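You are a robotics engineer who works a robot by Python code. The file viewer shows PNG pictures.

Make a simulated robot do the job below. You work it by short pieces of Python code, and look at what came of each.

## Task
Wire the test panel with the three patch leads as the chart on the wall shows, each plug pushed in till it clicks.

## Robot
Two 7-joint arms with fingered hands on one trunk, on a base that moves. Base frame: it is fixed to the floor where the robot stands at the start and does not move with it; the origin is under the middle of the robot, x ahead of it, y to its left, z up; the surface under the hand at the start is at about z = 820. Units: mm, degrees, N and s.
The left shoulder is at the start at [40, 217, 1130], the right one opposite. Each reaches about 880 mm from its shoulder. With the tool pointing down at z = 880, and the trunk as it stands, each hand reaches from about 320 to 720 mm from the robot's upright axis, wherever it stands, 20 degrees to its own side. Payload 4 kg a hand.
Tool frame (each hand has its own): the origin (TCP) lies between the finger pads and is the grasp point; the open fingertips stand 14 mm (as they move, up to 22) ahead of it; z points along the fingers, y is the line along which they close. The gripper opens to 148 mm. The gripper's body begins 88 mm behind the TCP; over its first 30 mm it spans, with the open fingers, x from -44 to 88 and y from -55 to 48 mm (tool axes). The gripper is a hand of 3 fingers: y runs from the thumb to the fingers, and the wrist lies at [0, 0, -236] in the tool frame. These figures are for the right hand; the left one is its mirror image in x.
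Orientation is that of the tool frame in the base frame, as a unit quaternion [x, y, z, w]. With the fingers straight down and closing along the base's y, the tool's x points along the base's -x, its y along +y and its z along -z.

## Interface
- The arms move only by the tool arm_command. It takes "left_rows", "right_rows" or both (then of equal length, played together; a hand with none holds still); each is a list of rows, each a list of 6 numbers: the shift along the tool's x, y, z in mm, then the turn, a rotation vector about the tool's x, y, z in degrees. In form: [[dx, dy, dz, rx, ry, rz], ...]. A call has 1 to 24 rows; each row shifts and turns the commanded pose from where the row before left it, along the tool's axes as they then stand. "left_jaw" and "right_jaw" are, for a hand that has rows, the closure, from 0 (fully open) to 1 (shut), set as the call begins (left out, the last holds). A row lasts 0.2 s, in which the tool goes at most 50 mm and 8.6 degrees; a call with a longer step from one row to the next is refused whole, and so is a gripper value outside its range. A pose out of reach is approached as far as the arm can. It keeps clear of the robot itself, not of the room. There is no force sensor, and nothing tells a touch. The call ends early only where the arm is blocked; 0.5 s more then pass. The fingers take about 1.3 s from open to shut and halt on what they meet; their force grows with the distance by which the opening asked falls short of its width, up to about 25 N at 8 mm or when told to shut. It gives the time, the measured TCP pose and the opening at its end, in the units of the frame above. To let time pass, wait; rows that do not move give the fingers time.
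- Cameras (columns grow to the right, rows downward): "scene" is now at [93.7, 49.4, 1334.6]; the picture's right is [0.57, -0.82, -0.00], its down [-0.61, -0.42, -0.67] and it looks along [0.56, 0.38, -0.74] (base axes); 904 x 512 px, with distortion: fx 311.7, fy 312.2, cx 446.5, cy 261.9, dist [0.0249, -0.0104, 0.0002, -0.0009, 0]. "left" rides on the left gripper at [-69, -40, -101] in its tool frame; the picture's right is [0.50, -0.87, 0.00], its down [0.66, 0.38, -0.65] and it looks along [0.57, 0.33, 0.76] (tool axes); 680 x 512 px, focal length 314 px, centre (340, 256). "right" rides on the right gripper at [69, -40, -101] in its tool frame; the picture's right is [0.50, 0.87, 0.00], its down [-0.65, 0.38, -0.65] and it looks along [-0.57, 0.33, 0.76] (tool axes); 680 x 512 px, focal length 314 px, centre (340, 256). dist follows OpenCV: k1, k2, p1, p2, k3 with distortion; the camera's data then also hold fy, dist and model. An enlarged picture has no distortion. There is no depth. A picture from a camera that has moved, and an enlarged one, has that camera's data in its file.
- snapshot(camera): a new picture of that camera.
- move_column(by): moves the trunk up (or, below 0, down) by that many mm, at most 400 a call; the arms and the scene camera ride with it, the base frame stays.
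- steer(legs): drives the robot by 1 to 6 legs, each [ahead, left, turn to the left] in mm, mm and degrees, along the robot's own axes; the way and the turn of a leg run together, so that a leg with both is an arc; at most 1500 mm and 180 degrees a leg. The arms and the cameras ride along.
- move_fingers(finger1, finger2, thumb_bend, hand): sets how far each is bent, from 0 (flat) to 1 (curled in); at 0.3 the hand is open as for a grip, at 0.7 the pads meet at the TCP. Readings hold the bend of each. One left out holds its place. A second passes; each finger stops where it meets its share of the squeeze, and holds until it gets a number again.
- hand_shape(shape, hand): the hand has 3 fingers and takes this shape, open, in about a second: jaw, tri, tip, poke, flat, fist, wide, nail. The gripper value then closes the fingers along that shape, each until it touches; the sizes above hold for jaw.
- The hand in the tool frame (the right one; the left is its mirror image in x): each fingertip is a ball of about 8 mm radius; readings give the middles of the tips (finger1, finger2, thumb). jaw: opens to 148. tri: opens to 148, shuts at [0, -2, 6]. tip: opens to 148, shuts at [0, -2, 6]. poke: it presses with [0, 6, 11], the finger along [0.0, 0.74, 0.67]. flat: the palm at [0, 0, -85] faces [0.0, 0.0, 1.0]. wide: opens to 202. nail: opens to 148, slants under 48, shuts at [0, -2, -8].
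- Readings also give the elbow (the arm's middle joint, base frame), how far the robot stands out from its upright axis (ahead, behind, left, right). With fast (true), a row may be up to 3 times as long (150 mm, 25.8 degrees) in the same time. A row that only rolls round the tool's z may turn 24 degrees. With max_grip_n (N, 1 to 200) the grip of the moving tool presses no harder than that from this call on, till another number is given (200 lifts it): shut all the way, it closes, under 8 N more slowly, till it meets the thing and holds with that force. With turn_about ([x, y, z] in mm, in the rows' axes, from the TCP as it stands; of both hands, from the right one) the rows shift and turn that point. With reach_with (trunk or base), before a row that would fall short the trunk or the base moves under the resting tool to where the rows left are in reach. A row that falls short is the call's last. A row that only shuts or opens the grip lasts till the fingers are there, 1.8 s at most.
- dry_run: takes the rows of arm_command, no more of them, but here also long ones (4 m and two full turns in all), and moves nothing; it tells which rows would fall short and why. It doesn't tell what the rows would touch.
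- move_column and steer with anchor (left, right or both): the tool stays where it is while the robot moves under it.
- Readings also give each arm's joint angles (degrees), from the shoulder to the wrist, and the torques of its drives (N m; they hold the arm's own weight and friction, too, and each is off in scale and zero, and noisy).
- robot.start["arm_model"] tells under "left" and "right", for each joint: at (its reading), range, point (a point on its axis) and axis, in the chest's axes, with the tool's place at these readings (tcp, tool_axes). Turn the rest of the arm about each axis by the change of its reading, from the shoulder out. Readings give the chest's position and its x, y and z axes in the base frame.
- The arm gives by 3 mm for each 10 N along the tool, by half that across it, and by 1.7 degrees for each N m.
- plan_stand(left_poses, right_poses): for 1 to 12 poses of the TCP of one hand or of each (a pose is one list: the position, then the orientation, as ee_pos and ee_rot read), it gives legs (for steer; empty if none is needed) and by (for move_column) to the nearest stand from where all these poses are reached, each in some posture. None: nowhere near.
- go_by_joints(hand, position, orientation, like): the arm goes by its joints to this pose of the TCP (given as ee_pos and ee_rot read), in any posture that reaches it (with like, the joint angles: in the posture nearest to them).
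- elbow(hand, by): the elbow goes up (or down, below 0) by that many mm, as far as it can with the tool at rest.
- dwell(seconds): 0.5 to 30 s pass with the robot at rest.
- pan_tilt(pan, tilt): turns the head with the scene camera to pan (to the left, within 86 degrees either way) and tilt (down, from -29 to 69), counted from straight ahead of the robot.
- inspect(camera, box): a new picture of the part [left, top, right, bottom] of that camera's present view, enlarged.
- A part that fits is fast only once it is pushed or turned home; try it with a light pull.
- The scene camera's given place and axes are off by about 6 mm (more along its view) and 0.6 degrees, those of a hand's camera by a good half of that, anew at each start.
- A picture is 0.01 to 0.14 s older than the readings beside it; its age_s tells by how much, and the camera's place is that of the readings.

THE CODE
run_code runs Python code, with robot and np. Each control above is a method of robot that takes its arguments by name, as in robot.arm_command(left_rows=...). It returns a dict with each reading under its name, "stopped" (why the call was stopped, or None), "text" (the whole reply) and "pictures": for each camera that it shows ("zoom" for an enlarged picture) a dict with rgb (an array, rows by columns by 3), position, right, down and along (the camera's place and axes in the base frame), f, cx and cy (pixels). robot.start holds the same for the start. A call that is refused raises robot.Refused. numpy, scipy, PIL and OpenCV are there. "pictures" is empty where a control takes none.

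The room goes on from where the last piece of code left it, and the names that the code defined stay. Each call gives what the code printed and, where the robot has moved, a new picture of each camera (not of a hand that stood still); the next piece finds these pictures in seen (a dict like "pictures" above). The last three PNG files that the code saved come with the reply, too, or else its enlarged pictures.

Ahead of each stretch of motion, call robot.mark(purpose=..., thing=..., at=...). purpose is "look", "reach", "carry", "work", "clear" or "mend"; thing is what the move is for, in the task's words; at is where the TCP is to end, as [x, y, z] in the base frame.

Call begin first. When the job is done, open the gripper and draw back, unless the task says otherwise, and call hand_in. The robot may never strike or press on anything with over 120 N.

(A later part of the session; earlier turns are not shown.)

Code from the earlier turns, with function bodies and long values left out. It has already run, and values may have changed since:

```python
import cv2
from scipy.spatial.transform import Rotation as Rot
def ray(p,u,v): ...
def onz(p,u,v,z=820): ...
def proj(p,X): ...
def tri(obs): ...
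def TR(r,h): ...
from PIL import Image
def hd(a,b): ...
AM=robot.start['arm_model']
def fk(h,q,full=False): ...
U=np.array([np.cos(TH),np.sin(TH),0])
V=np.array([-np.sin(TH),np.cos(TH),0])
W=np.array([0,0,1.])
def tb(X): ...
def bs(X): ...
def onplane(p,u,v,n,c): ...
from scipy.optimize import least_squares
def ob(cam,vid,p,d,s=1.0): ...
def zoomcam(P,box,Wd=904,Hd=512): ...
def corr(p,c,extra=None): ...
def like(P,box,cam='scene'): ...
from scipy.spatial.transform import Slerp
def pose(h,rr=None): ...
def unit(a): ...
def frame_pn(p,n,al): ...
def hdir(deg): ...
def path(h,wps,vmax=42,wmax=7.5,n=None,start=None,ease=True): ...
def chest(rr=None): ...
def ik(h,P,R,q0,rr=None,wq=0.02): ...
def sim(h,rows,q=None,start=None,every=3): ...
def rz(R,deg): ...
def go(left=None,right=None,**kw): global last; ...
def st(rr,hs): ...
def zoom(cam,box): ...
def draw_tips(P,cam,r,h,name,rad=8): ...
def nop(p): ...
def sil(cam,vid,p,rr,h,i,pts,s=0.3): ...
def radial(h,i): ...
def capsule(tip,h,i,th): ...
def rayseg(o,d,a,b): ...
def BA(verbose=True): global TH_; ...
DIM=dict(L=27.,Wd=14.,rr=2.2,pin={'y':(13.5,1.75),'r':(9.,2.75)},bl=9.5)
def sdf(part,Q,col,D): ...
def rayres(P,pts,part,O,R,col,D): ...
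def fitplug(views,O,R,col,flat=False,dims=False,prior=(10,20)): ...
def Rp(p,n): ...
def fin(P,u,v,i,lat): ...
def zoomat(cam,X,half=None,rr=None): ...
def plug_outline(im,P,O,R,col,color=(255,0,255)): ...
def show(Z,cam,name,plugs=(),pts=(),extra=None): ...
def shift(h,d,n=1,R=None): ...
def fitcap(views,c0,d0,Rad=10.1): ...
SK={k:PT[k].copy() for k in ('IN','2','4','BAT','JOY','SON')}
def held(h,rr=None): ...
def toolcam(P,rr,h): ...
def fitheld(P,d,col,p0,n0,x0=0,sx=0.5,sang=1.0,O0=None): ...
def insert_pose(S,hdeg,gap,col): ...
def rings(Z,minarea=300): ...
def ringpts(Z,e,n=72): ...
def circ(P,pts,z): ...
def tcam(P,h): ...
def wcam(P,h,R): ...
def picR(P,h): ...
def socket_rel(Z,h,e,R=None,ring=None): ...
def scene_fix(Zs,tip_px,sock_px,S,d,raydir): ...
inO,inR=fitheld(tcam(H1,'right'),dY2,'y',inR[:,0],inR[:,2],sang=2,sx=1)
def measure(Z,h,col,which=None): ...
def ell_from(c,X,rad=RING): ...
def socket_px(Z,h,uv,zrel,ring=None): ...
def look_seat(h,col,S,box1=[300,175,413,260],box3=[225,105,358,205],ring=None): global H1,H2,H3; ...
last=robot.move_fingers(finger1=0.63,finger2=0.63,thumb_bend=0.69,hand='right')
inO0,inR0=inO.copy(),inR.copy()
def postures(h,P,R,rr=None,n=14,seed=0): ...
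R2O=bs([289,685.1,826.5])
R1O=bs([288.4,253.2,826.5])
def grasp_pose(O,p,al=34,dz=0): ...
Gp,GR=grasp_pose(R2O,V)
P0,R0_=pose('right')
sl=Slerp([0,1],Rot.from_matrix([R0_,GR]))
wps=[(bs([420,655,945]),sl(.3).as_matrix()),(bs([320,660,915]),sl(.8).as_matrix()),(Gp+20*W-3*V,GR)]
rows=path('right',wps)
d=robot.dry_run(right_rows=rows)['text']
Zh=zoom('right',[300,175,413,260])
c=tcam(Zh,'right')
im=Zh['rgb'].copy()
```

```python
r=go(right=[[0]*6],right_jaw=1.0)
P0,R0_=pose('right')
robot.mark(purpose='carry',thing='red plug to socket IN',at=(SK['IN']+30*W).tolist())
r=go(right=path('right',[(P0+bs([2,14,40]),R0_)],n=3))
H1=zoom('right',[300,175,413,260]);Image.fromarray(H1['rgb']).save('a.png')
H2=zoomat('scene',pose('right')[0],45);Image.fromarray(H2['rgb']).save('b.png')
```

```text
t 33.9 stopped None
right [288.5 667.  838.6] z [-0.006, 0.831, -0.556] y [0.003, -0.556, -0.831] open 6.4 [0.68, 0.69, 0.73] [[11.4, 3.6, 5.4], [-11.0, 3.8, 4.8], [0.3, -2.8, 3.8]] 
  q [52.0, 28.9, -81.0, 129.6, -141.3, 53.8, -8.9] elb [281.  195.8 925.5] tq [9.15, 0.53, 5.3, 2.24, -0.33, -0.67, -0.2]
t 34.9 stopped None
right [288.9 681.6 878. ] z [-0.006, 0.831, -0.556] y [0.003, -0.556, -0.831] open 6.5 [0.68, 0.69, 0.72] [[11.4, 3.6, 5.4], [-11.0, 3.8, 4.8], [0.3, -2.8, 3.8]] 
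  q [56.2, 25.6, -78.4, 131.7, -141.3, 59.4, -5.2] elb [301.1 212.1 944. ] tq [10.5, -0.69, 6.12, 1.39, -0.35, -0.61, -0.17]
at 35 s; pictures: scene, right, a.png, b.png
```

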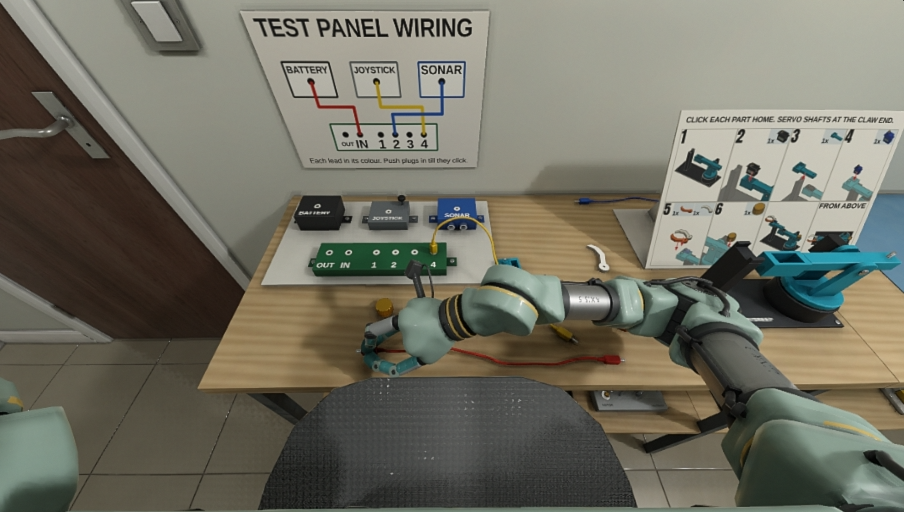

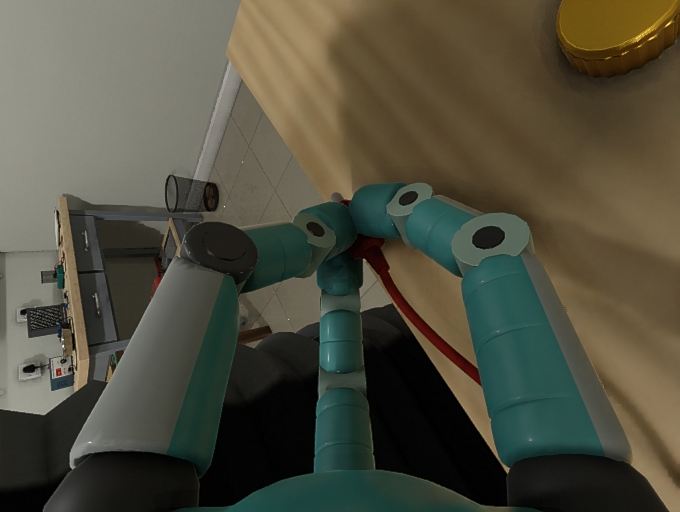

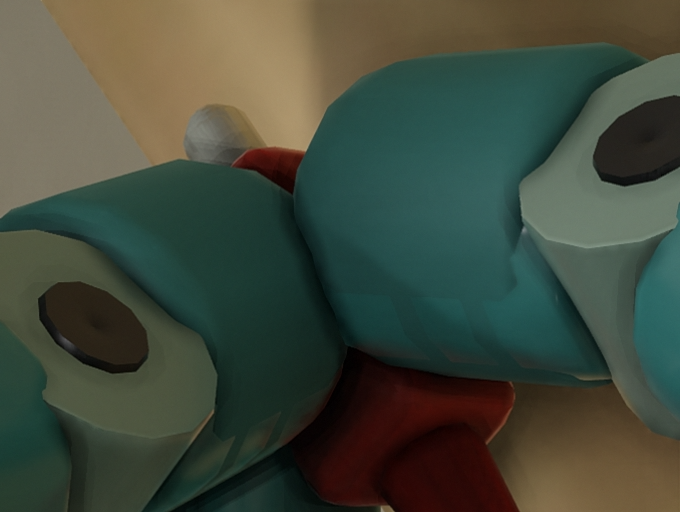

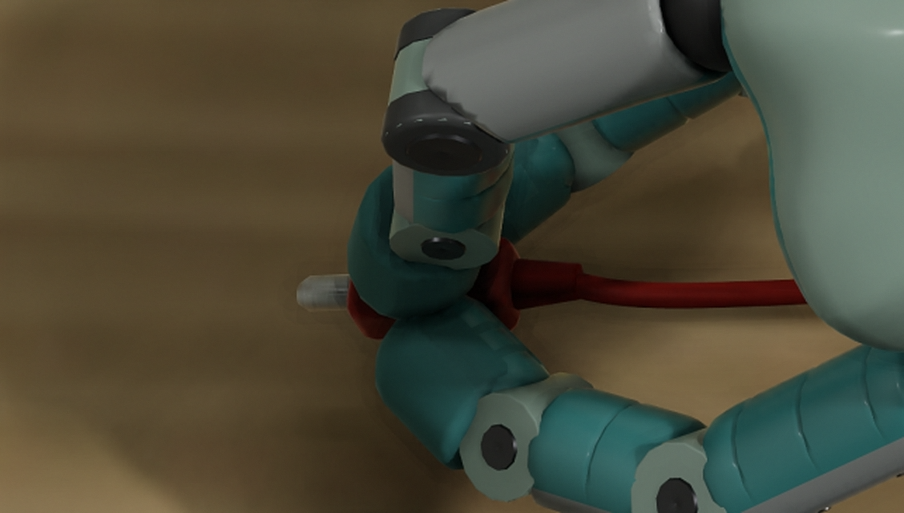

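```python
dR={'b':[(234,164),(250,150),(275,147),(302,152),(296,455),(320,497),(360,506),(514,390),(508,415)],'p':[(185,150),(185,130),(197,110),(215,104),(235,108),(250,125),(263,145)]}
inO,inR=fitheld(tcam(H1,'right'),dR,'r',inR0[:,0],inR0[:,2],sang=1.5,sx=.7,x0=-0.4)
P0,R0_=pose('right')
for hd_ in (155,170,185):
    Ip,IR=insert_pose(SK['IN'],hd_,18,'r');sl=Slerp([0,1],Rot.from_matrix([R0_,IR]))
    wps=[(bs([305,860,900]),sl(.05).as_matrix()),(bs([335,965,925]),sl(.2).as_matrix()),(bs([420,890,955]),sl(.55).as_matrix()),(bs([490,795,945]),sl(.88).as_matrix()),(Ip,IR)]
    rows=path('right',wps,vmax=46,wmax=8);print(hd_,len(rows));sim('right',rows,every=4);print(robot.dry_run(right_rows=rows)['text'] if len(rows)<=24 else '')
```

```text
res [-0.4  0.2  0.4 -0.3 -1.4  0.6  0.5 -0.4 -0.6 -0.3 -0.4  0.4  0.   0.2 -0.3 -0.6] 
 O [-0.84, 0.21, 22.64] p [0.008, -0.526, 0.851] n [-0.004, -0.851, -0.526] tip [-0.77, -4.74, 30.64]
155 21
0 [289.3 701.2 879.3] q [  57.   22.  -79.  129. -142.   60.   -5.] e 0.0 elb [311. 236. 945.] wr [ 291.  506. 1012.]
4 [304.3 854.4 899.1] q [  64.   -4.  -81.  105. -142.   64.   -6.] e 0.0 elb [343. 398. 977.] wr [ 308.  668. 1043.]
7 [334.7 965.  924.8] q [  83.  -21.  -90.   76. -115.   53.  -20.] e 20.4 elb [ 342.  504. 1090.] wr [ 340.  783. 1091.]
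8 [345.1 960.3 932. ] q [  86.  -21.  -90.   74. -113.   57.  -27.] e 27.7 elb [ 344.  504. 1107.] wr [ 348.  783. 1107.]
9 [359.9 949.1 939.4] q [  89.  -21.  -90.   73. -110.   61.  -35.] e 31.1 elb [ 344.  504. 1125.] wr [ 358.  783. 1125.]
10 [377.2 933.5 946.2] q [  92.  -21.  -90.   70. -109.   66.  -43.] e 32.3 elb [ 344.  504. 1142.] wr [ 368.  782. 1142.]
11 [395.3 915.7 951.6] q [  94.  -21.  -90.   68. -109.   72.  -51.] e 32.7 elb [ 344.  504. 1155.] wr [ 378.  781. 1157.]
12 [412.5 898.  954.6] q [  96.  -21.  -90.   67. -111.   77.  -59.] e 33.4 elb [ 343.  504. 1163.] wr [ 385.  780. 1167.]
13 [427.6 881.5 954.9] q [  97.  -21.  -90.   65. -115.   82.  -66.] e 34.7 elb [ 342.  504. 1168.] wr [ 390.  779. 1173.]
14 [442.9 862.8 954.2] q [  97.  -21.  -90.   65. -119.   88.  -73.] e 34.5 elb [ 342.  504. 1170.] wr [ 394.  778. 1176.]
15 [458.  842.8 952.8] q [  97.  -21.  -90.   64. -124.   93.  -80.] e 33.1 elb [ 342.  504. 1170.] wr [ 397.  777. 1176.]
16 [472.  822.9 950.6] q [  96.  -21.  -90.   64. -130.   99.  -87.] e 31.2 elb [ 342.  504. 1167.] wr [ 399.  777. 1174.]
17 [483.9 804.8 947.4] q [  96.  -21.  -90.   64. -137.  104.  -93.] e 29.4 elb [ 343.  504. 1162.] wr [ 398.  778. 1168.]
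18 [493.1 789.9 941.1] q [  94.  -21.  -90.   65. -145.  109. -100.] e 28.4 elb [ 344.  504. 1153.] wr [ 394.  778. 1156.]
19 [500.  777.6 914.5] q [  89.  -21.  -90.   66. -157.  114. -106.] e 27.9 elb [ 344.  504. 1123.] wr [ 387.  780. 1122.]
20 [502.7 772.1 898.3] q [  86.  -21.  -91.   67. -162.  116. -108.] e 27.8 elb [ 344.  504. 1107.] wr [ 384.  780. 1102.]
right hand would fall short: row 8, 9, 10 (row 8: joint 2 at its end (1 is at the shoulder); short by 10.0 mm and 2.0 degrees; no clear posture reaches the last pose from here; it does with the base 71.0 mm ahead and 71.0 to the left; it does with the tool turned by [12.0, 7.0, 6.0] degrees about the base axes; with reach_with the robot looks for a place from which the rows are in reach)
right fingertips at the last pose, as now bent (base frame): [[407.0, 840.0, 897.0], [400.0, 819.0, 897.0], [397.0, 832.0, 895.0]]
170 22
0 [289.3 701.2 879.3] q [  57.   22.  -79.  129. -142.   60.   -5.] e 0.0 elb [311. 236. 945.] wr [ 291.  506. 1012.]
4 [304.2 853.8 899. ] q [  64.   -4.  -81.  105. -142.   64.   -7.] e 0.0 elb [343. 397. 977.] wr [ 309.  666. 1042.]
7 [334.5 965.  924.6] q [  83.  -21.  -90.   75. -115.   53.  -24.] e 18.2 elb [ 342.  504. 1089.] wr [ 342.  783. 1089.]
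8 [344.2 961.  931.4] q [  86.  -21.  -90.   74. -112.   55.  -31.] e 24.7 elb [ 343.  504. 1104.] wr [ 349.  783. 1104.]
9 [357.5 951.3 938.4] q [  88.  -21.  -90.   73. -110.   59.  -39.] e 27.5 elb [ 344.  504. 1121.] wr [ 357.  783. 1121.]
10 [373.2 937.5 944.9] q [  91.  -21.  -90.   71. -109.   64.  -47.] e 28.2 elb [ 344.  504. 1136.] wr [ 367.  782. 1137.]
11 [389.8 921.4 950.2] q [  93.  -21.  -90.   69. -109.   69.  -55.] e 27.8 elb [ 344.  504. 1149.] wr [ 376.  781. 1151.]
12 [406.1 904.7 953.8] q [  95.  -21.  -90.   67. -110.   74.  -63.] e 27.3 elb [ 343.  504. 1159.] wr [ 383.  780. 1162.]
13 [420.8 889.1 955. ] q [  96.  -21.  -90.   66. -113.   79.  -70.] e 27.3 elb [ 343.  504. 1164.] wr [ 388.  779. 1169.]
14 [434.9 873.2 954.7] q [  97.  -21.  -90.   65. -116.   83.  -77.] e 26.8 elb [ 342.  504. 1167.] wr [ 392.  779. 1173.]
15 [449.2 855.4 953.7] q [  97.  -21.  -90.   64. -121.   88.  -84.] e 24.9 elb [ 342.  504. 1169.] wr [ 395.  778. 1175.]
16 [463.1 837.  952.1] q [  97.  -21.  -90.   64. -126.   93.  -91.] e 22.0 elb [ 342.  504. 1168.] wr [ 397.  778. 1174.]
17 [475.6 818.9 949.8] q [  96.  -21.  -90.   64. -132.   98.  -98.] e 18.6 elb [ 343.  504. 1165.] wr [ 397.  778. 1171.]
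18 [486.  802.2 946.8] q [  95.  -21.  -90.   65. -139.  102. -105.] e 15.1 elb [ 343.  504. 1160.] wr [ 395.  778. 1164.]
19 [493.6 787.9 939.1] q [  93.  -21.  -90.   66. -146.  107. -111.] e 11.8 elb [ 344.  504. 1149.] wr [ 390.  779. 1151.]
20 [499.3 775.1 913.3] q [  88.  -21.  -90.   67. -158.  112. -117.] e 8.7 elb [ 344.  504. 1120.] wr [ 383.  780. 1118.]
21 [501.5 769.2 898.3] q [  86.  -21.  -91.   68. -162.  113. -119.] e 7.1 elb [ 344.  504. 1106.] wr [ 378.  781. 1099.]
right hand would fall short: row 8, 9, 10 (row 8: joint 2 at its end (1 is at the shoulder); short by 8.0 mm and 2.0 degrees; another posture of the arm reaches the last pose; with reach_with the robot looks for a place from which the rows are in reach)
right fingertips at the last pose, as now bent (base frame): [[404.0, 839.0, 897.0], [403.0, 817.0, 897.0], [396.0, 829.0, 895.0]]
185 23
0 [289.3 701.2 879.3] q [  57.   22.  -79.  129. -142.   60.   -5.] e 0.0 elb [311. 236. 945.] wr [ 291.  506. 1012.]
4 [304.2 854.1 899. ] q [  64.   -3.  -81.  105. -141.   63.   -7.] e 0.0 elb [343. 396. 977.] wr [ 309.  666. 1041.]
7 [334.6 965.  924.7] q [  83.  -21.  -90.   75. -114.   52.  -28.] e 16.0 elb [ 342.  504. 1087.] wr [ 343.  783. 1087.]
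8 [343.8 961.4 931.2] q [  85.  -21.  -90.   74. -111.   54.  -35.] e 21.4 elb [ 343.  504. 1102.] wr [ 350.  783. 1101.]
9 [356.1 952.7 937.7] q [  88.  -21.  -90.   72. -109.   58.  -43.] e 23.6 elb [ 344.  504. 1117.] wr [ 359.  783. 1116.]
10 [370.3 940.3 943.8] q [  90.  -21.  -90.   71. -108.   62.  -52.] e 23.7 elb [ 344.  504. 1132.] wr [ 368.  782. 1132.]
11 [385.6 925.7 949. ] q [  92.  -21.  -90.   69. -108.   66.  -60.] e 22.7 elb [ 344.  504. 1144.] wr [ 376.  781. 1146.]
12 [400.9 910.2 952.9] q [  94.  -21.  -90.   67. -108.   71.  -68.] e 21.3 elb [ 344.  504. 1154.] wr [ 384.  780. 1157.]
13 [415.2 895.2 954.8] q [  95.  -21.  -90.   66. -110.   75.  -76.] e 20.1 elb [ 343.  504. 1161.] wr [ 390.  779. 1165.]
14 [428.1 881.1 954.9] q [  96.  -21.  -90.   65. -113.   79.  -83.] e 19.1 elb [ 343.  504. 1164.] wr [ 393.  778. 1170.]
15 [441.5 865.5 954.3] q [  96.  -21.  -90.   64. -117.   83.  -90.] e 16.9 elb [ 342.  504. 1166.] wr [ 396.  778. 1172.]
16 [454.8 849.  953.2] q [  96.  -21.  -90.   64. -121.   88.  -97.] e 13.6 elb [ 342.  504. 1167.] wr [ 399.  777. 1173.]
17 [467.3 832.  951.5] q [  96.  -21.  -90.   63. -126.   92. -104.] e 9.5 elb [ 342.  504. 1166.] wr [ 400.  777. 1172.]
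18 [478.5 815.4 949.2] q [  96.  -21.  -90.   63. -132.   96. -110.] e 4.7 elb [ 343.  504. 1163.] wr [ 400.  777. 1169.]
20 [494.2 785.7 937.1] q [  98.  -20.  -97.   68. -135.   95. -115.] e 0.0 elb [ 346.  495. 1171.] wr [ 391.  770. 1148.]
22 [501.1 766.  898.3] q [  96.  -18. -103.   75. -141.   93. -114.] e 0.0 elb [ 352.  485. 1156.] wr [ 377.  757. 1099.]
right hand would fall short: row 8, 9, 10 (row 8: joint 2 at its end (1 is at the shoulder); short by 6.0 mm and 1.0 degrees; another posture of the arm reaches the last pose; with reach_with the robot looks for a place from which the rows are in reach)
right fingertips at the last pose, as now bent (base frame): [[401.0, 837.0, 897.0], [406.0, 816.0, 897.0], [396.0, 825.0, 895.0]]
at 35 s; pictures: scene
```

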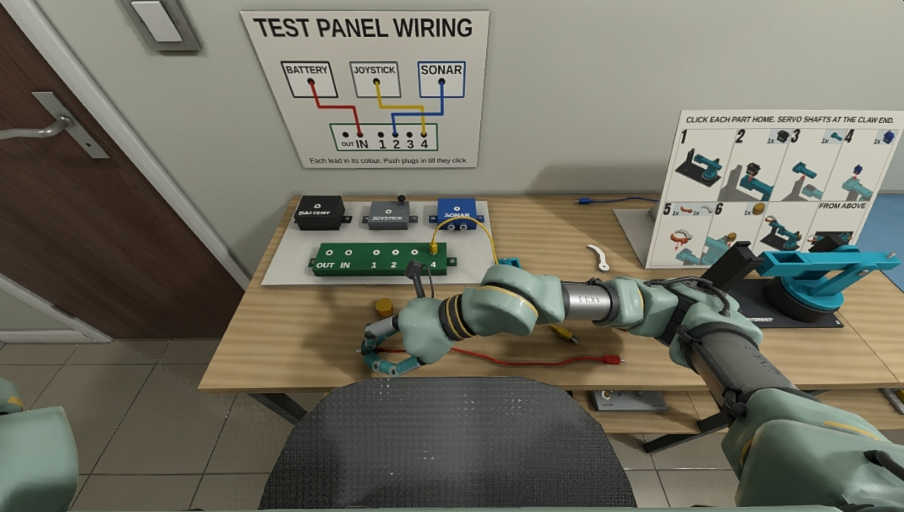

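```python
robot.mark(purpose='carry',thing='red plug to socket IN',at=(P0+132*V).tolist())
last=robot.steer(legs=[[0,132,0]]);st(last,['right']);print(last['robot x, y, heading'],tb([*last['robot x, y, heading'][:2],0]))
P0,R0_=pose('right')
for hd_ in (125,140):
    Ip,IR=insert_pose(SK['IN'],hd_,18,'r');sl=Slerp([0,1],Rot.from_matrix([R0_,IR]))
    wps=[(bs([303,895,897]),sl(.05).as_matrix()),(bs([335,965,925]),sl(.2).as_matrix()),(bs([420,890,955]),sl(.55).as_matrix()),(bs([490,797,945]),sl(.88).as_matrix()),(Ip,IR)]
    rows=path('right',wps,vmax=46,wmax=8);print(hd_,len(rows));sim('right',rows,every=4);print(robot.dry_run(right_rows=rows)['text'] if len(rows)<=24 else '')
```

```text
t 36.8 stopped None
right [289.2 814.7 877.7] z [-0.006, 0.831, -0.556] y [0.003, -0.556, -0.831] open 6.0 [0.68, 0.69, 0.73] [[11.4, 3.6, 5.4], [-10.9, 4.8, 5.2], [0.3, -2.8, 3.8]] 
  q [56.2, 25.6, -78.4, 131.6, -141.3, 59.4, -5.3] elb [304.5 346.  944.2] tq [9.62, 0.63, 5.84, 1.85, -0.34, -0.73, -0.28]
[-114.9, 687.5, 7.6] [-23.  696.7   0. ]
125 15
0 [292.2 835.7 881.7] q [  58.   22.  -79.  129. -142.   61.   -5.] e 0.0 elb [317. 372. 949.] wr [ 294.  642. 1017.]
4 [344.5 961.7 930.9] q [  81.   -7.  -82.   96. -126.   78.  -19.] e 0.0 elb [ 372.  552. 1079.] wr [ 347.  826. 1124.]
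8 [423.3 886.4 955. ] q [  99.  -11.  -91.   77. -113.   97.  -52.] e 0.0 elb [ 365.  576. 1187.] wr [ 407.  852. 1188.]
12 [490.2 796.8 944.9] q [ 108.  -16. -110.   66. -115.  108.  -77.] e 0.0 elb [ 346.  609. 1224.] wr [ 437.  866. 1164.]
14 [507.1 776.6 898.3] q [ 104.  -21. -119.   63. -119.  108.  -80.] e 0.0 elb [ 342.  634. 1193.] wr [ 438.  879. 1099.]
every row is in reach
right fingertips at the last pose, as now bent (base frame): [[413.0, 840.0, 896.0], [397.0, 824.0, 896.0], [400.0, 838.0, 894.0]]
140 15
0 [292.4 837.  882.1] q [  58.   21.  -79.  129. -142.   61.   -5.] e 0.0 elb [317. 373. 950.] wr [ 294.  644. 1017.]
4 [346.2 960.8 931.8] q [  82.   -7.  -82.   96. -125.   76.  -24.] e 0.0 elb [ 373.  550. 1084.] wr [ 349.  825. 1125.]
8 [424.3 885.3 955. ] q [ 100.   -9.  -92.   80. -113.   93.  -58.] e 0.0 elb [ 367.  568. 1190.] wr [ 402.  845. 1186.]
12 [490.3 796.5 944.8] q [ 109.  -13. -110.   76. -116.  101.  -80.] e 0.0 elb [ 351.  587. 1233.] wr [ 419.  849. 1163.]
14 [504.6 774.6 898.3] q [ 106.  -16. -118.   76. -122.  100.  -81.] e 0.0 elb [ 350.  607. 1211.] wr [ 411.  856. 1099.]
every row is in reach
right fingertips at the last pose, as now bent (base frame): [[409.0, 840.0, 896.0], [398.0, 821.0, 896.0], [397.0, 835.0, 894.0]]
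at 37 s; pictures: scene, right, left
```

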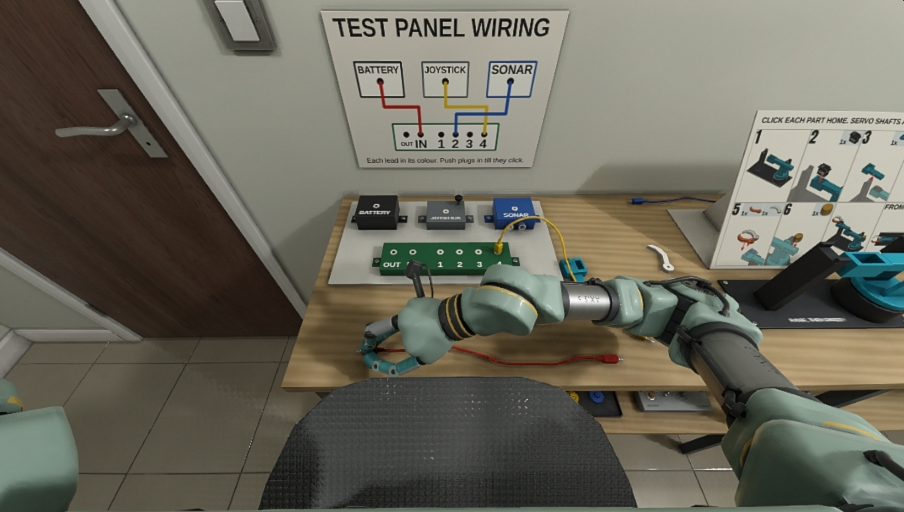

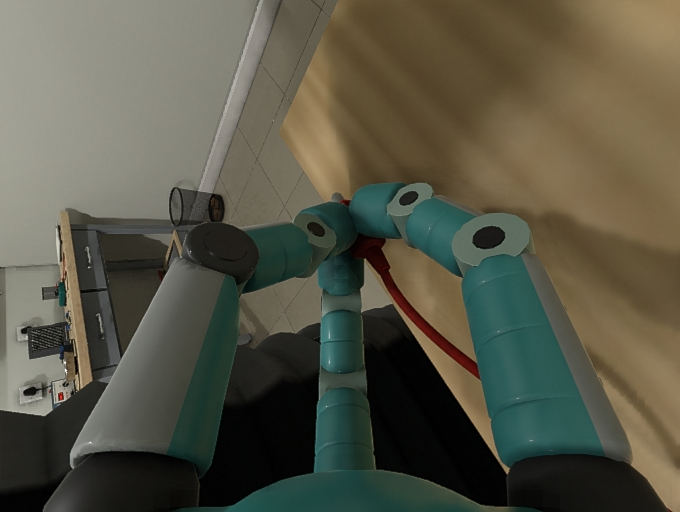

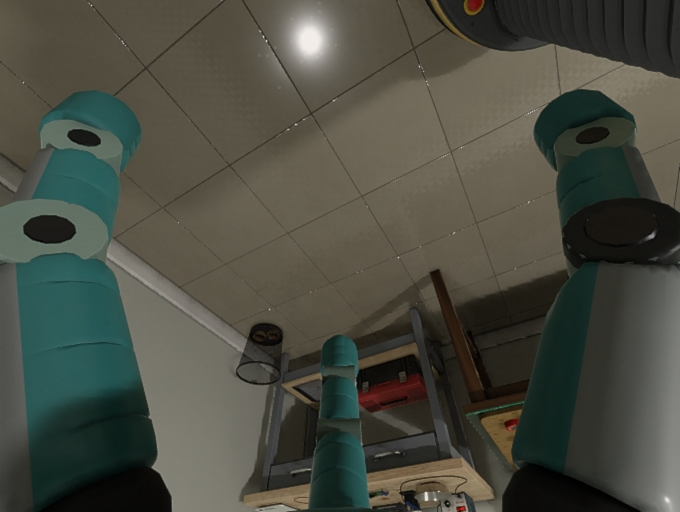

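```python
Ip,IR=insert_pose(SK['IN'],132,18,'r');sl=Slerp([0,1],Rot.from_matrix([R0_,IR]))
wps=[(bs([305,895,897]),sl(.05).as_matrix()),(bs([340,960,925]),sl(.2).as_matrix()),(bs([425,890,950]),sl(.55).as_matrix()),(bs([492,797,940]),sl(.88).as_matrix()),(Ip,IR)]
rows=path('right',wps,vmax=42,wmax=8)
robot.mark(purpose='carry',thing='red plug to socket IN',at=Ip.tolist())
r=go(right=rows);print(tb(Ip))
H1=zoom('right',[300,175,413,260]);H3=zoom('right',[255,115,388,215]);H2=zoomat('scene',SK['IN']+15*W,25)
im=H1['rgb'].copy();plug_outline(im,tcam(H1,'right'),inO,inR,'r');Image.fromarray(im).save('a.png');Image.fromarray(H2['rgb']).save('b.png');Image.fromarray(H3['rgb']).save('c.png')
E=rings(H3);print(E)
```

```text
t 40.2 stopped None
right [508.5 776.4 898.1] z [0.344, -0.4, -0.85] y [0.567, -0.633, 0.527] open 5.6 [0.69, 0.69, 0.73] [[11.4, 3.6, 5.4], [-10.8, 3.7, 4.4], [0.3, -2.8, 3.8]] 
  q [106.4, -19.3, -120.4, 69.8, -117.2, 102.2, -78.7] elb [ 340.9  621.9 1208. ] tq [13.01, 3.57, 4.12, -2.83, -0.8, 0.13, -0.14]
[505.9 775.7 898.3]
[((303.81744384765625, 303.7815246582031), (97.7513656616211, 141.02296447753906), 55.06344223022461)]
at 40 s; pictures: scene, right, a.png, b.png, c.png
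```

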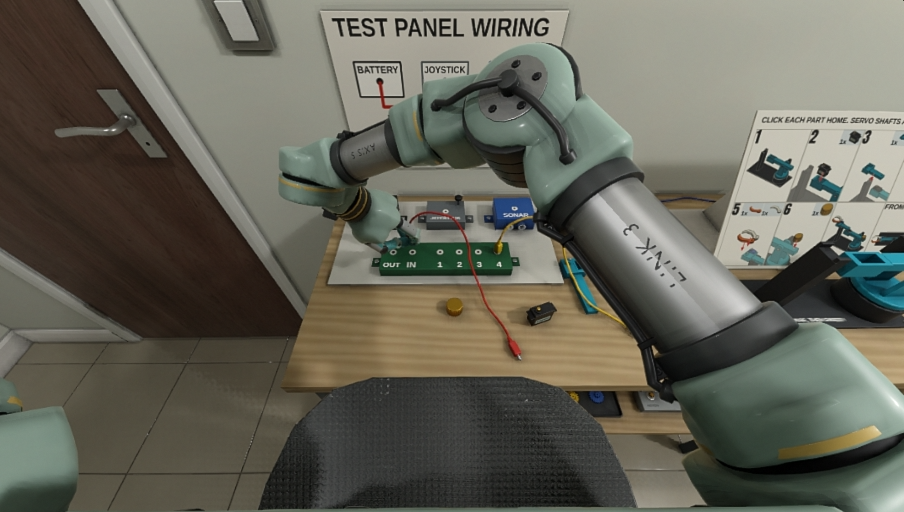

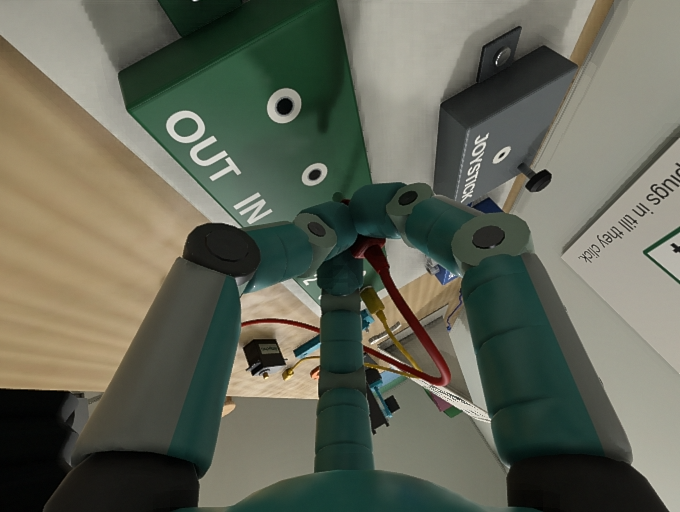

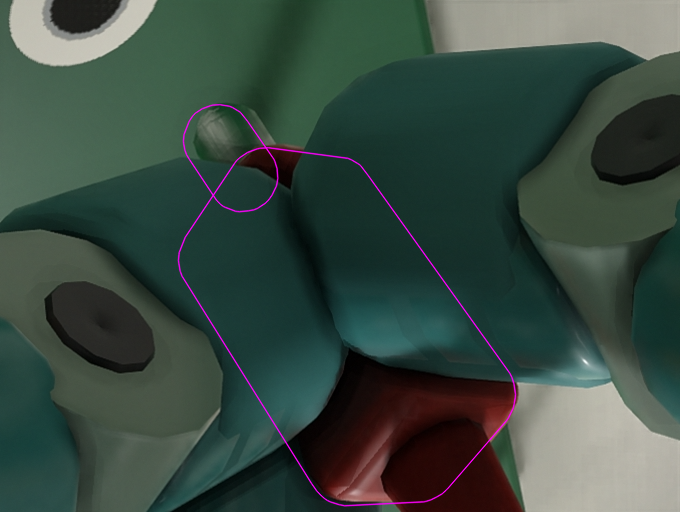

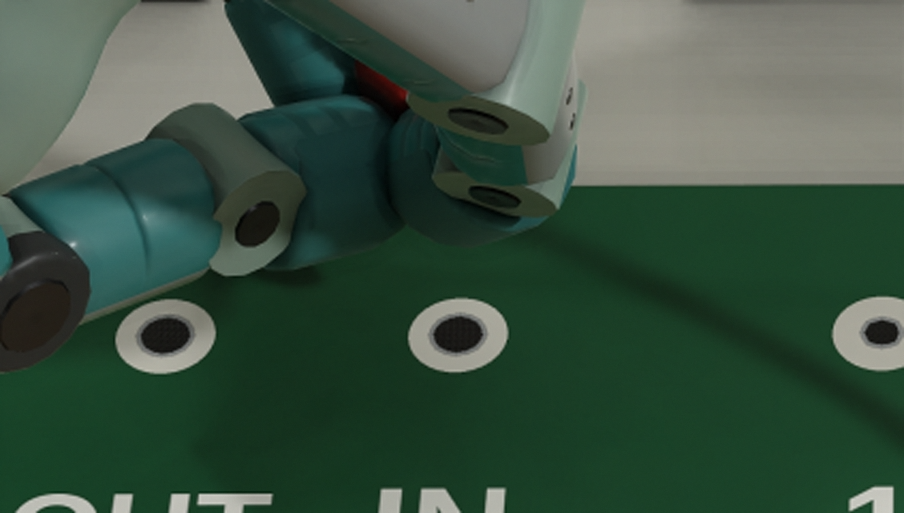

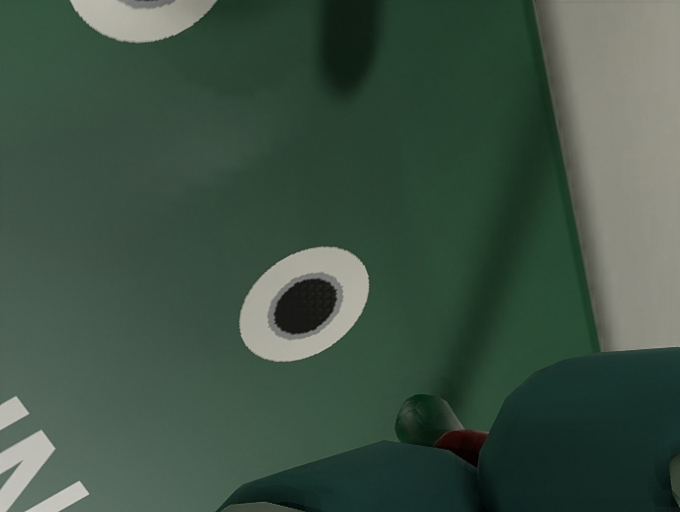

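```python
dR={'b':[(240,164),(254,149),(275,146),(298,150),(300,455),(325,495),(360,503),(517,390),(511,415)],'p':[(194,150),(193,130),(205,109),(223,103),(243,107),(258,124),(270,143)]}
inO,inR=fitheld(tcam(H1,'right'),dR,'r',inR[:,0],inR[:,2],sang=1.5,sx=.6,x0=-0.45)
H4=zoom('right',[235,80,385,193]);Rn=picR(H4,'right')
Q=[socket_rel(H4,'right',e)[0] for e in rings(H4)];print([tb(q) for q in Q],np.linalg.norm(Q[0]-Q[1]))
Sr,sd=socket_rel(H3,'right',E[0]);l,pr=DIM['pin']['r'];tipc=Rn@(inO+(l-pr)*inR[:,0]);d=tipc-Sr
print('tip ball - socket',tb(d),'dir',tb(Rn@inR[:,0]).round(3).tolist(),sd)
```

```text
res [-0.5  0.6 -0.  -0.5 -0.9  0.4  0.3 -0.5 -0.4 -0.5 -0.5  0.4  0.   0.2 -0.3 -0.5] 
 O [-0.87, 0.85, 23.37] p [0.013, -0.516, 0.856] n [-0.006, -0.856, -0.516] tip [-0.74, -4.01, 31.42]
[array([  4.8,  -9.8, -44.8]), array([  5. ,  30.4, -44.6])] 40.193419418375754
tip ball - socket [ 3.1 -0.6 18.7] dir [0.01, -0.003, -1.0] 0.01651959880866039
at 40 s; pictures: 145_zoom.png
```

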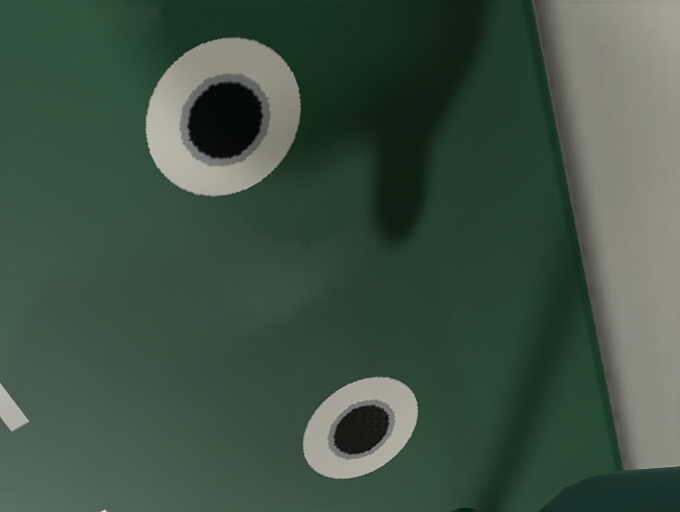

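```python
r=go(right=shift('right',[-3.1,0.75,-13],3,Rn))
H1=zoom('right',[280,150,393,235]);H2=zoomat('scene',SK['IN']+5*W,25)
Rn=picR(H1,'right');c=wcam(H1,'right',Rn);tipc=Rn@(inO+(l-pr)*inR[:,0])
im=H1['rgb'].copy();plug_outline(im,c,Rn@inO,Rn@inR,'r')
for k in (4,5.7,7.5):
    q=proj(c,tipc-k*W);cv2.drawMarker(im,(int(q[0]),int(q[1])),(0,255,255),cv2.MARKER_CROSS,7,1)
Image.fromarray(im).save('a.png');Image.fromarray(H2['rgb']).save('b.png')
Sr,sd=socket_px(H1,'right',proj(c,tipc-5.7*W),tipc[2]-5.7);print(tb(tipc-Sr),sd)
```

```text
t 41.4 stopped None
right [503.1 776.3 885.1] z [0.343, -0.398, -0.851] y [0.568, -0.634, 0.526] open 5.7 [0.69, 0.69, 0.73] [[11.4, 3.6, 5.4], [-10.9, 3.2, 5.0], [0.3, -2.8, 3.8]] 
  q [105.0, -19.5, -120.9, 70.4, -117.9, 101.4, -76.9] elb [ 343.5  623.6 1203. ] tq [13.04, 2.51, 4.45, -3.49, -0.62, 0.09, -0.27]
[-0.9 -0.2  4.9] 0.15112957587235165
at 41 s; pictures: scene, right, a.png, b.png
```

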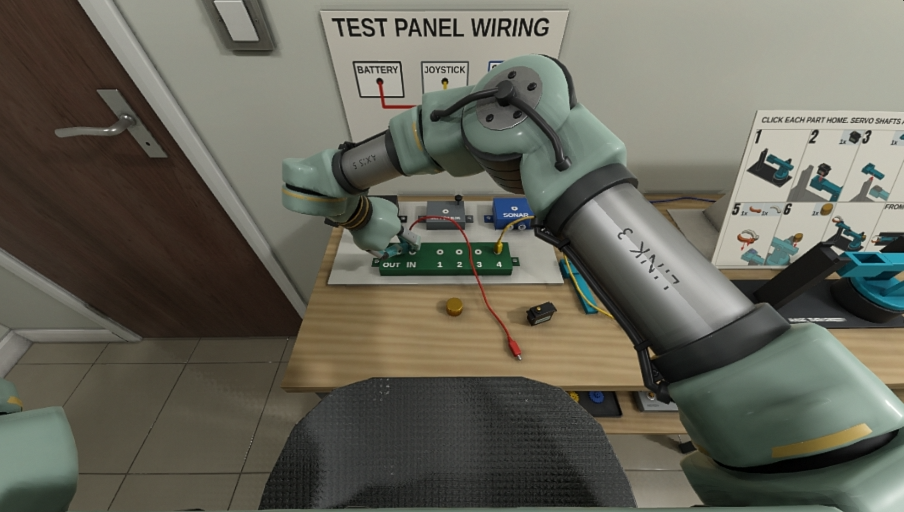

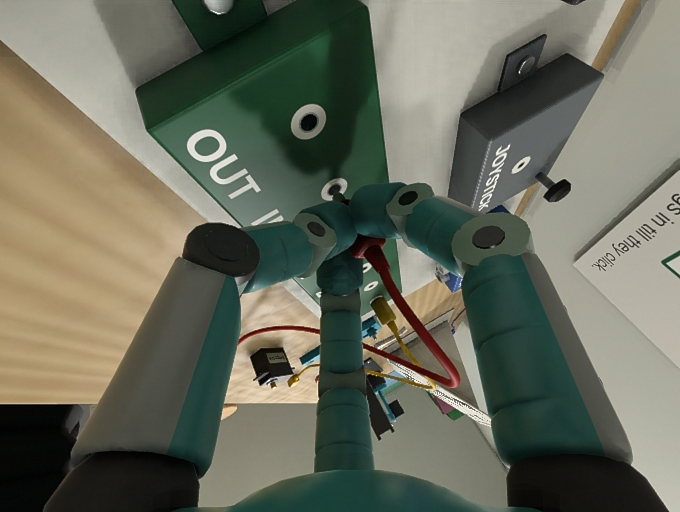

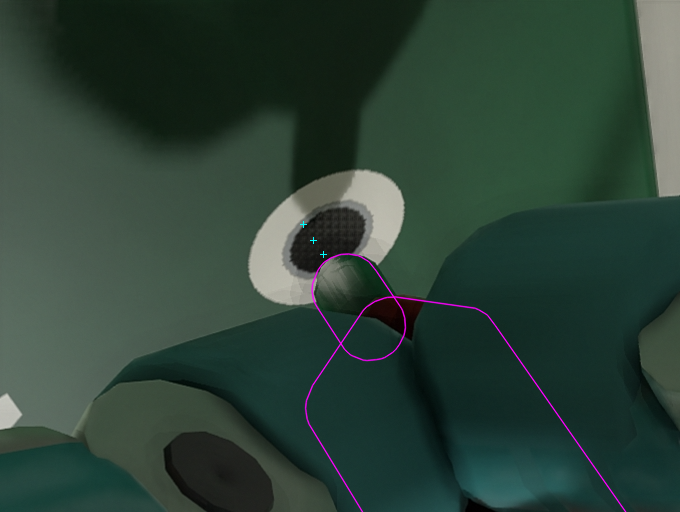

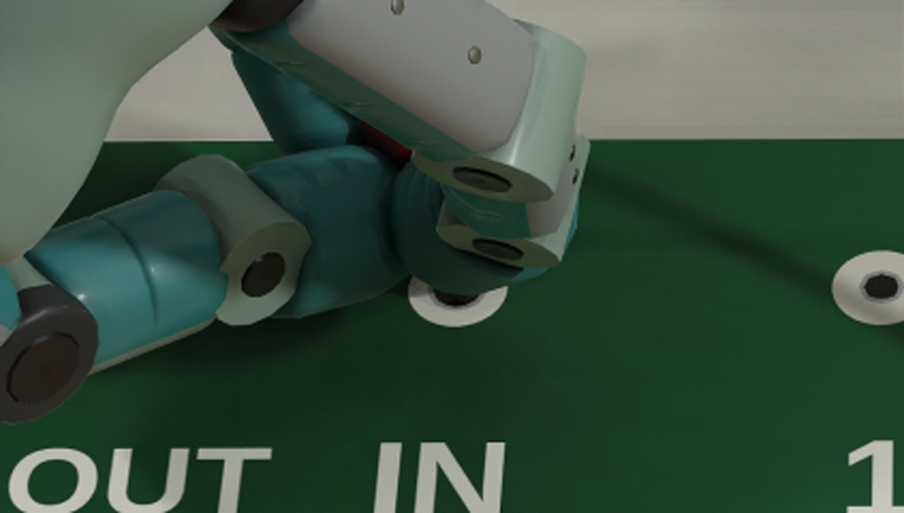

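```python
robot.mark(purpose='work',thing='push red plug into socket IN',at=(pose('right')[0]-14*W).tolist())
r=go(right=shift('right',[0.9,0.25,-1],1,Rn)+shift('right',[0,0,-5],2,Rn)+shift('right',[0,0,-15],4,Rn))
look_seat('right','r',SK['IN'],box3=[255,100,388,200])
```

```text
t 43.3 stopped None
right [502.6 777.8 871.6] z [0.35, -0.399, -0.848] y [0.565, -0.632, 0.531] open 7.5 [0.69, 0.69, 0.74] [[11.4, 3.6, 5.4], [-10.9, 3.2, 5.0], [0.0, 0.9, 1.2]] 
  q [101.6, -19.3, -119.4, 69.4, -122.9, 103.5, -77.3] elb [ 348.   624.1 1181.7] tq [7.22, 3.22, 0.12, -1.94, 0.55, -0.5, -0.07]
ring [  9.6  28.2 -18.5] 0.03 unslipped front face above it -0.91
at 43 s; pictures: scene, right, a.png, b.png, c.png
```

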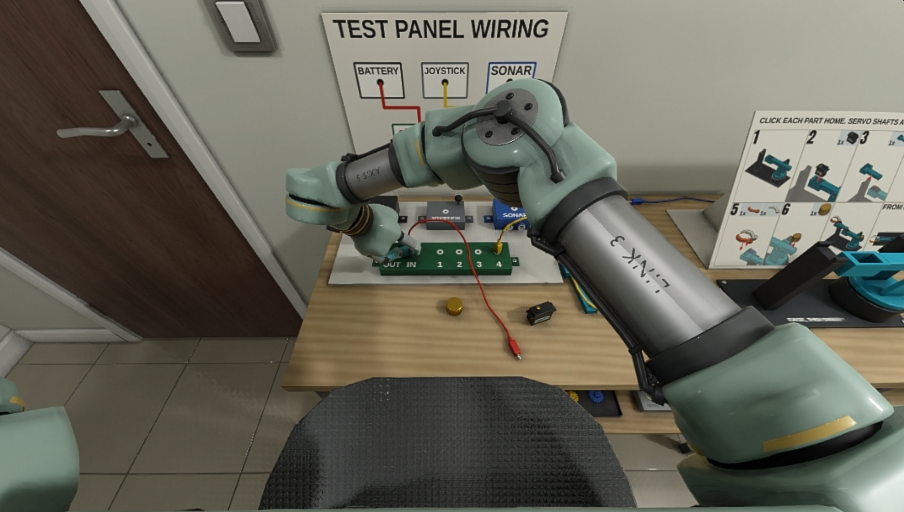

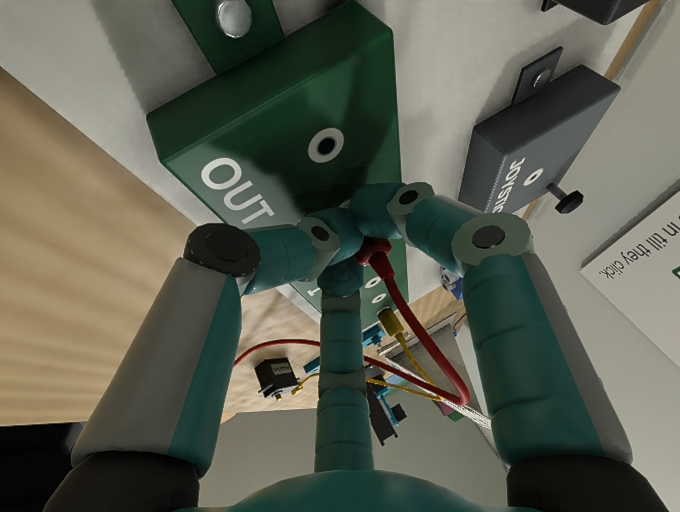

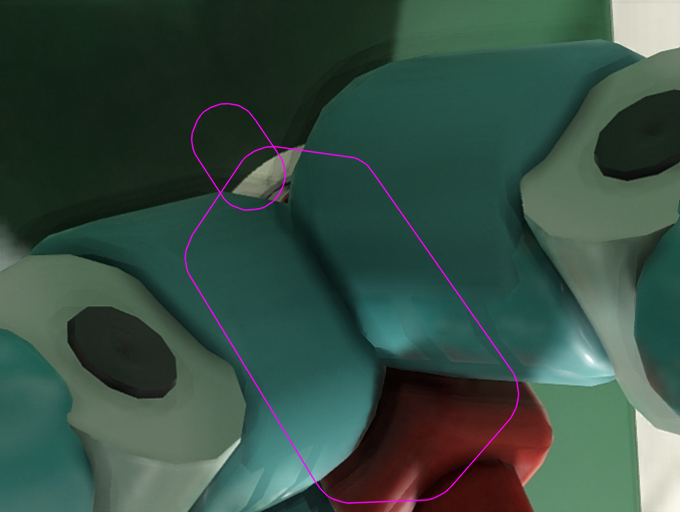

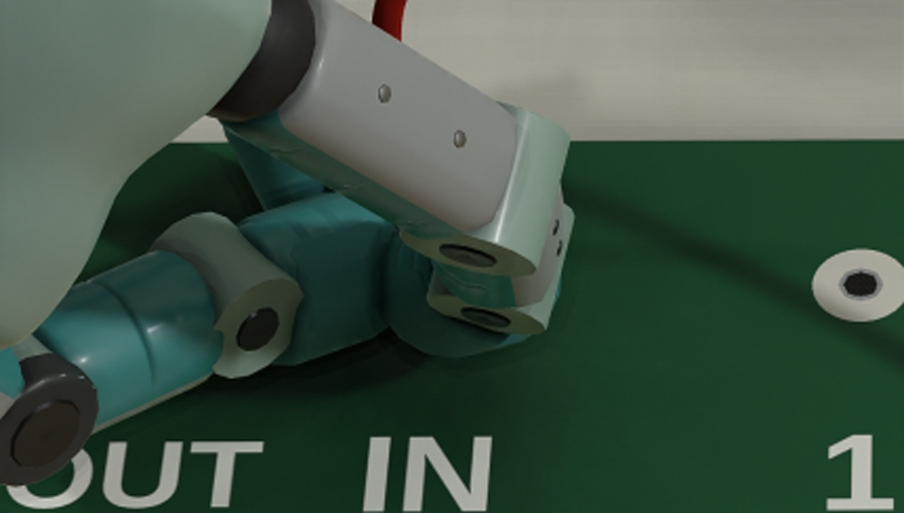

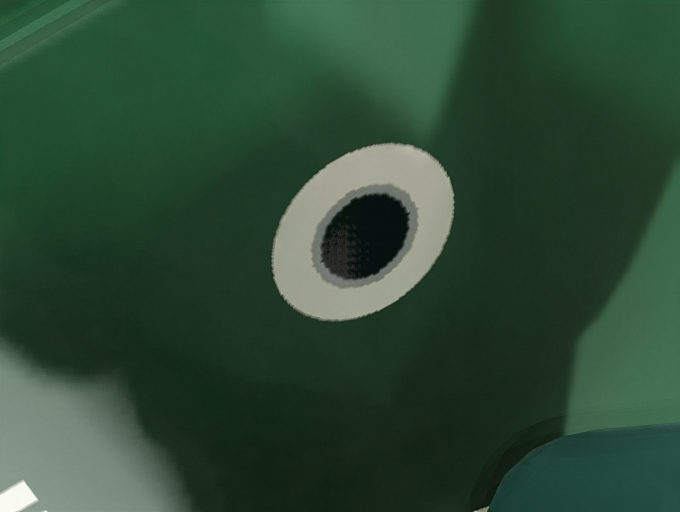

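```python
H5=zoom('right',[320,215,433,300]);Rn=picR(H5,'right')
def bright(Z,g=0.6): return (255*(Z['rgb']/255.)**g).astype(np.uint8)
Image.fromarray(bright(H5)).save('a.png')
So,_=socket_rel(H3,'right',rings(H3)[0]);Sr=So-40.1*V;print('IN from TCP',tb(Sr))
im=bright(H5);c=wcam(H5,'right',Rn)
n_=Rn@inR[:,2]
for gap,col_ in((0,(0,255,255)),(3.7,(255,0,255))): plug_outline(im,c,Sr+gap*W,Rp(-W,n_),'r',col_)
Image.fromarray(im).save('b.png')
```

```text
IN from TCP [  9.6 -11.9 -18.5]
at 43 s; pictures: a.png, b.png
```

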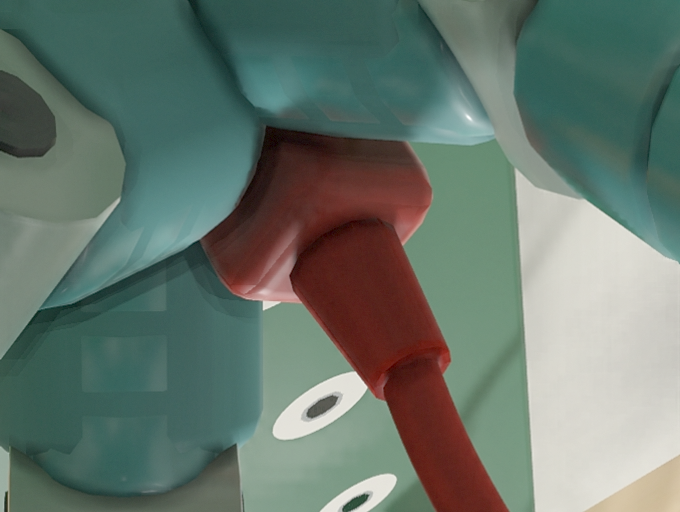

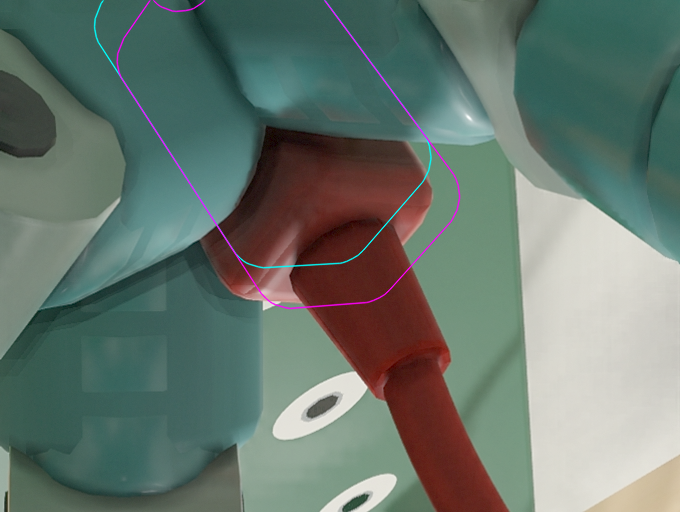

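```python
def fit_in_socket(views,S,n_,col,g0=2.):
    def un(x):
        p=unit(-W-np.radians(x[1])*U-np.radians(x[2])*V);n2=Rot.from_rotvec(np.radians(x[3])*W).apply(n_);return S-x[0]*p,Rp(p,n2)
    def res(x):
        o,r_=un(x);out=[]
        for P,d,s in views:
            for part,pts in d.items(): out+=list(np.array(rayres(P,pts,part,o,r_,col,DIM))/s)
        return np.r_[out,x[1:3]/3,x[3]/3]
    s=least_squares(res,[g0,0,0,0],jac='3-point',loss='soft_l1',f_scale=2);print('res',s.fun[:-3].round(1),'gap %.2f lean u %.1f v %.1f yaw %.1f'%tuple(s.x),'sd',np.sqrt(np.diag(np.linalg.inv(s.jac.T@s.jac))).round(2).tolist());return un(s.x)
o,r_=fit_in_socket([(c,{'b':[(203,243),(222,280),(243,298),(285,302),(412,146),(428,180),(431,205),(410,238)]},.15)],Sr,n_,'r',3)
im=bright(H5);plug_outline(im,c,o,r_,'r')
for k in (26,35.5):
    q=proj(c,o-k*r_[:,0]);cv2.drawMarker(im,(int(q[0]),int(q[1])),(0,255,255),cv2.MARKER_CROSS,9,1)
Image.fromarray(im).save('a.png')
print('in hand',Rn.T@o,(Rn.T@r_[:,0]).round(3).tolist())
```

```text
res [ 0.1  0.5 -0.1  0.   1.3 -0.6 -0.2  0.3] gap 2.80 lean u -3.8 v 1.7 yaw 0.7 sd [0.41, 0.29, 2.16, 2.35]
in hand [-0.8  4.5 21.3] [0.032, -0.473, 0.881]
at 43 s; pictures: a.png
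```

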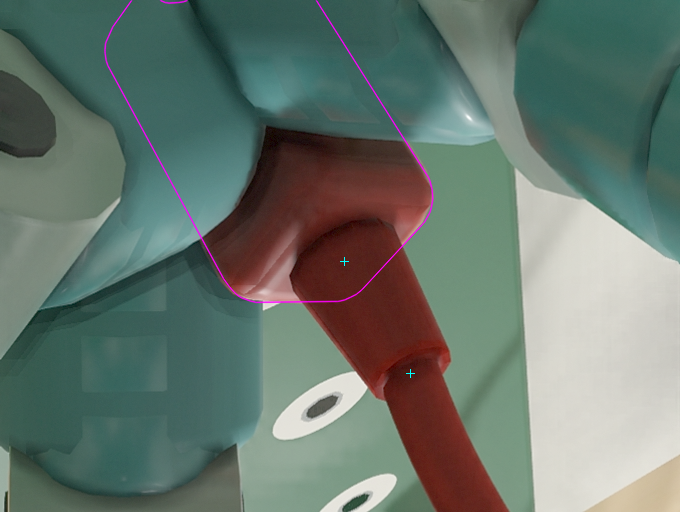

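```python
hh=tb(hdir(138))
r=go(right=shift('right',-2.6*hh,2,Rn)+shift('right',-0.7*hh+[0,0,-2.5],2,Rn))
def seat(h,col,S,nb,box3,box5=[320,215,433,300],ring=None):
    "nb: table-frame vector from the visible ring to the socket in use"
    global H3,H5,Rn,Sr,c
    H3=zoom(h,box3);H5=zoom(h,box5);Rn=picR(H5,h);c=wcam(H5,h,Rn)
    E=rings(H3);e=max(E,key=lambda e:e[0][1]);So,_=socket_rel(H3,h,e,ring=ring);Sr=So+bs(nb);print('socket from TCP',tb(Sr))
    im=bright(H5)
    for gap,col_ in((0,(0,255,255)),(3,(255,0,255))): plug_outline(im,c,Sr+gap*W,Rp(-W,Rn@inR[:,2]),col,col_)
    Image.fromarray(im).save('a.png');Image.fromarray(bright(zoom(h,[300,175,413,260] if h=='right' else [267,175,380,260]))).save('b.png');Image.fromarray(zoomat('scene',S+5*W,30)['rgb']).save('c.png')
seat('right','r',SK['IN'],[0,-40.1,0],[255,100,388,200])
```

```text
t 44.2 stopped None
right [505.1 775.9 868.3] z [0.347, -0.397, -0.85] y [0.566, -0.634, 0.527] open 7.8 [0.69, 0.69, 0.74] [[10.8, 4.0, 3.6], [-10.9, 3.2, 5.0], [0.0, 0.9, 1.2]] 
  q [101.3, -19.1, -119.5, 69.1, -122.8, 103.2, -77.5] elb [ 349.2  623.8 1181.2] tq [8.14, 3.5, 0.44, -2.54, -0.37, -0.82, -0.11]
socket from TCP [  8.  -10.2 -15.6]
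at 44 s; pictures: scene, a.png, b.png, c.png
```

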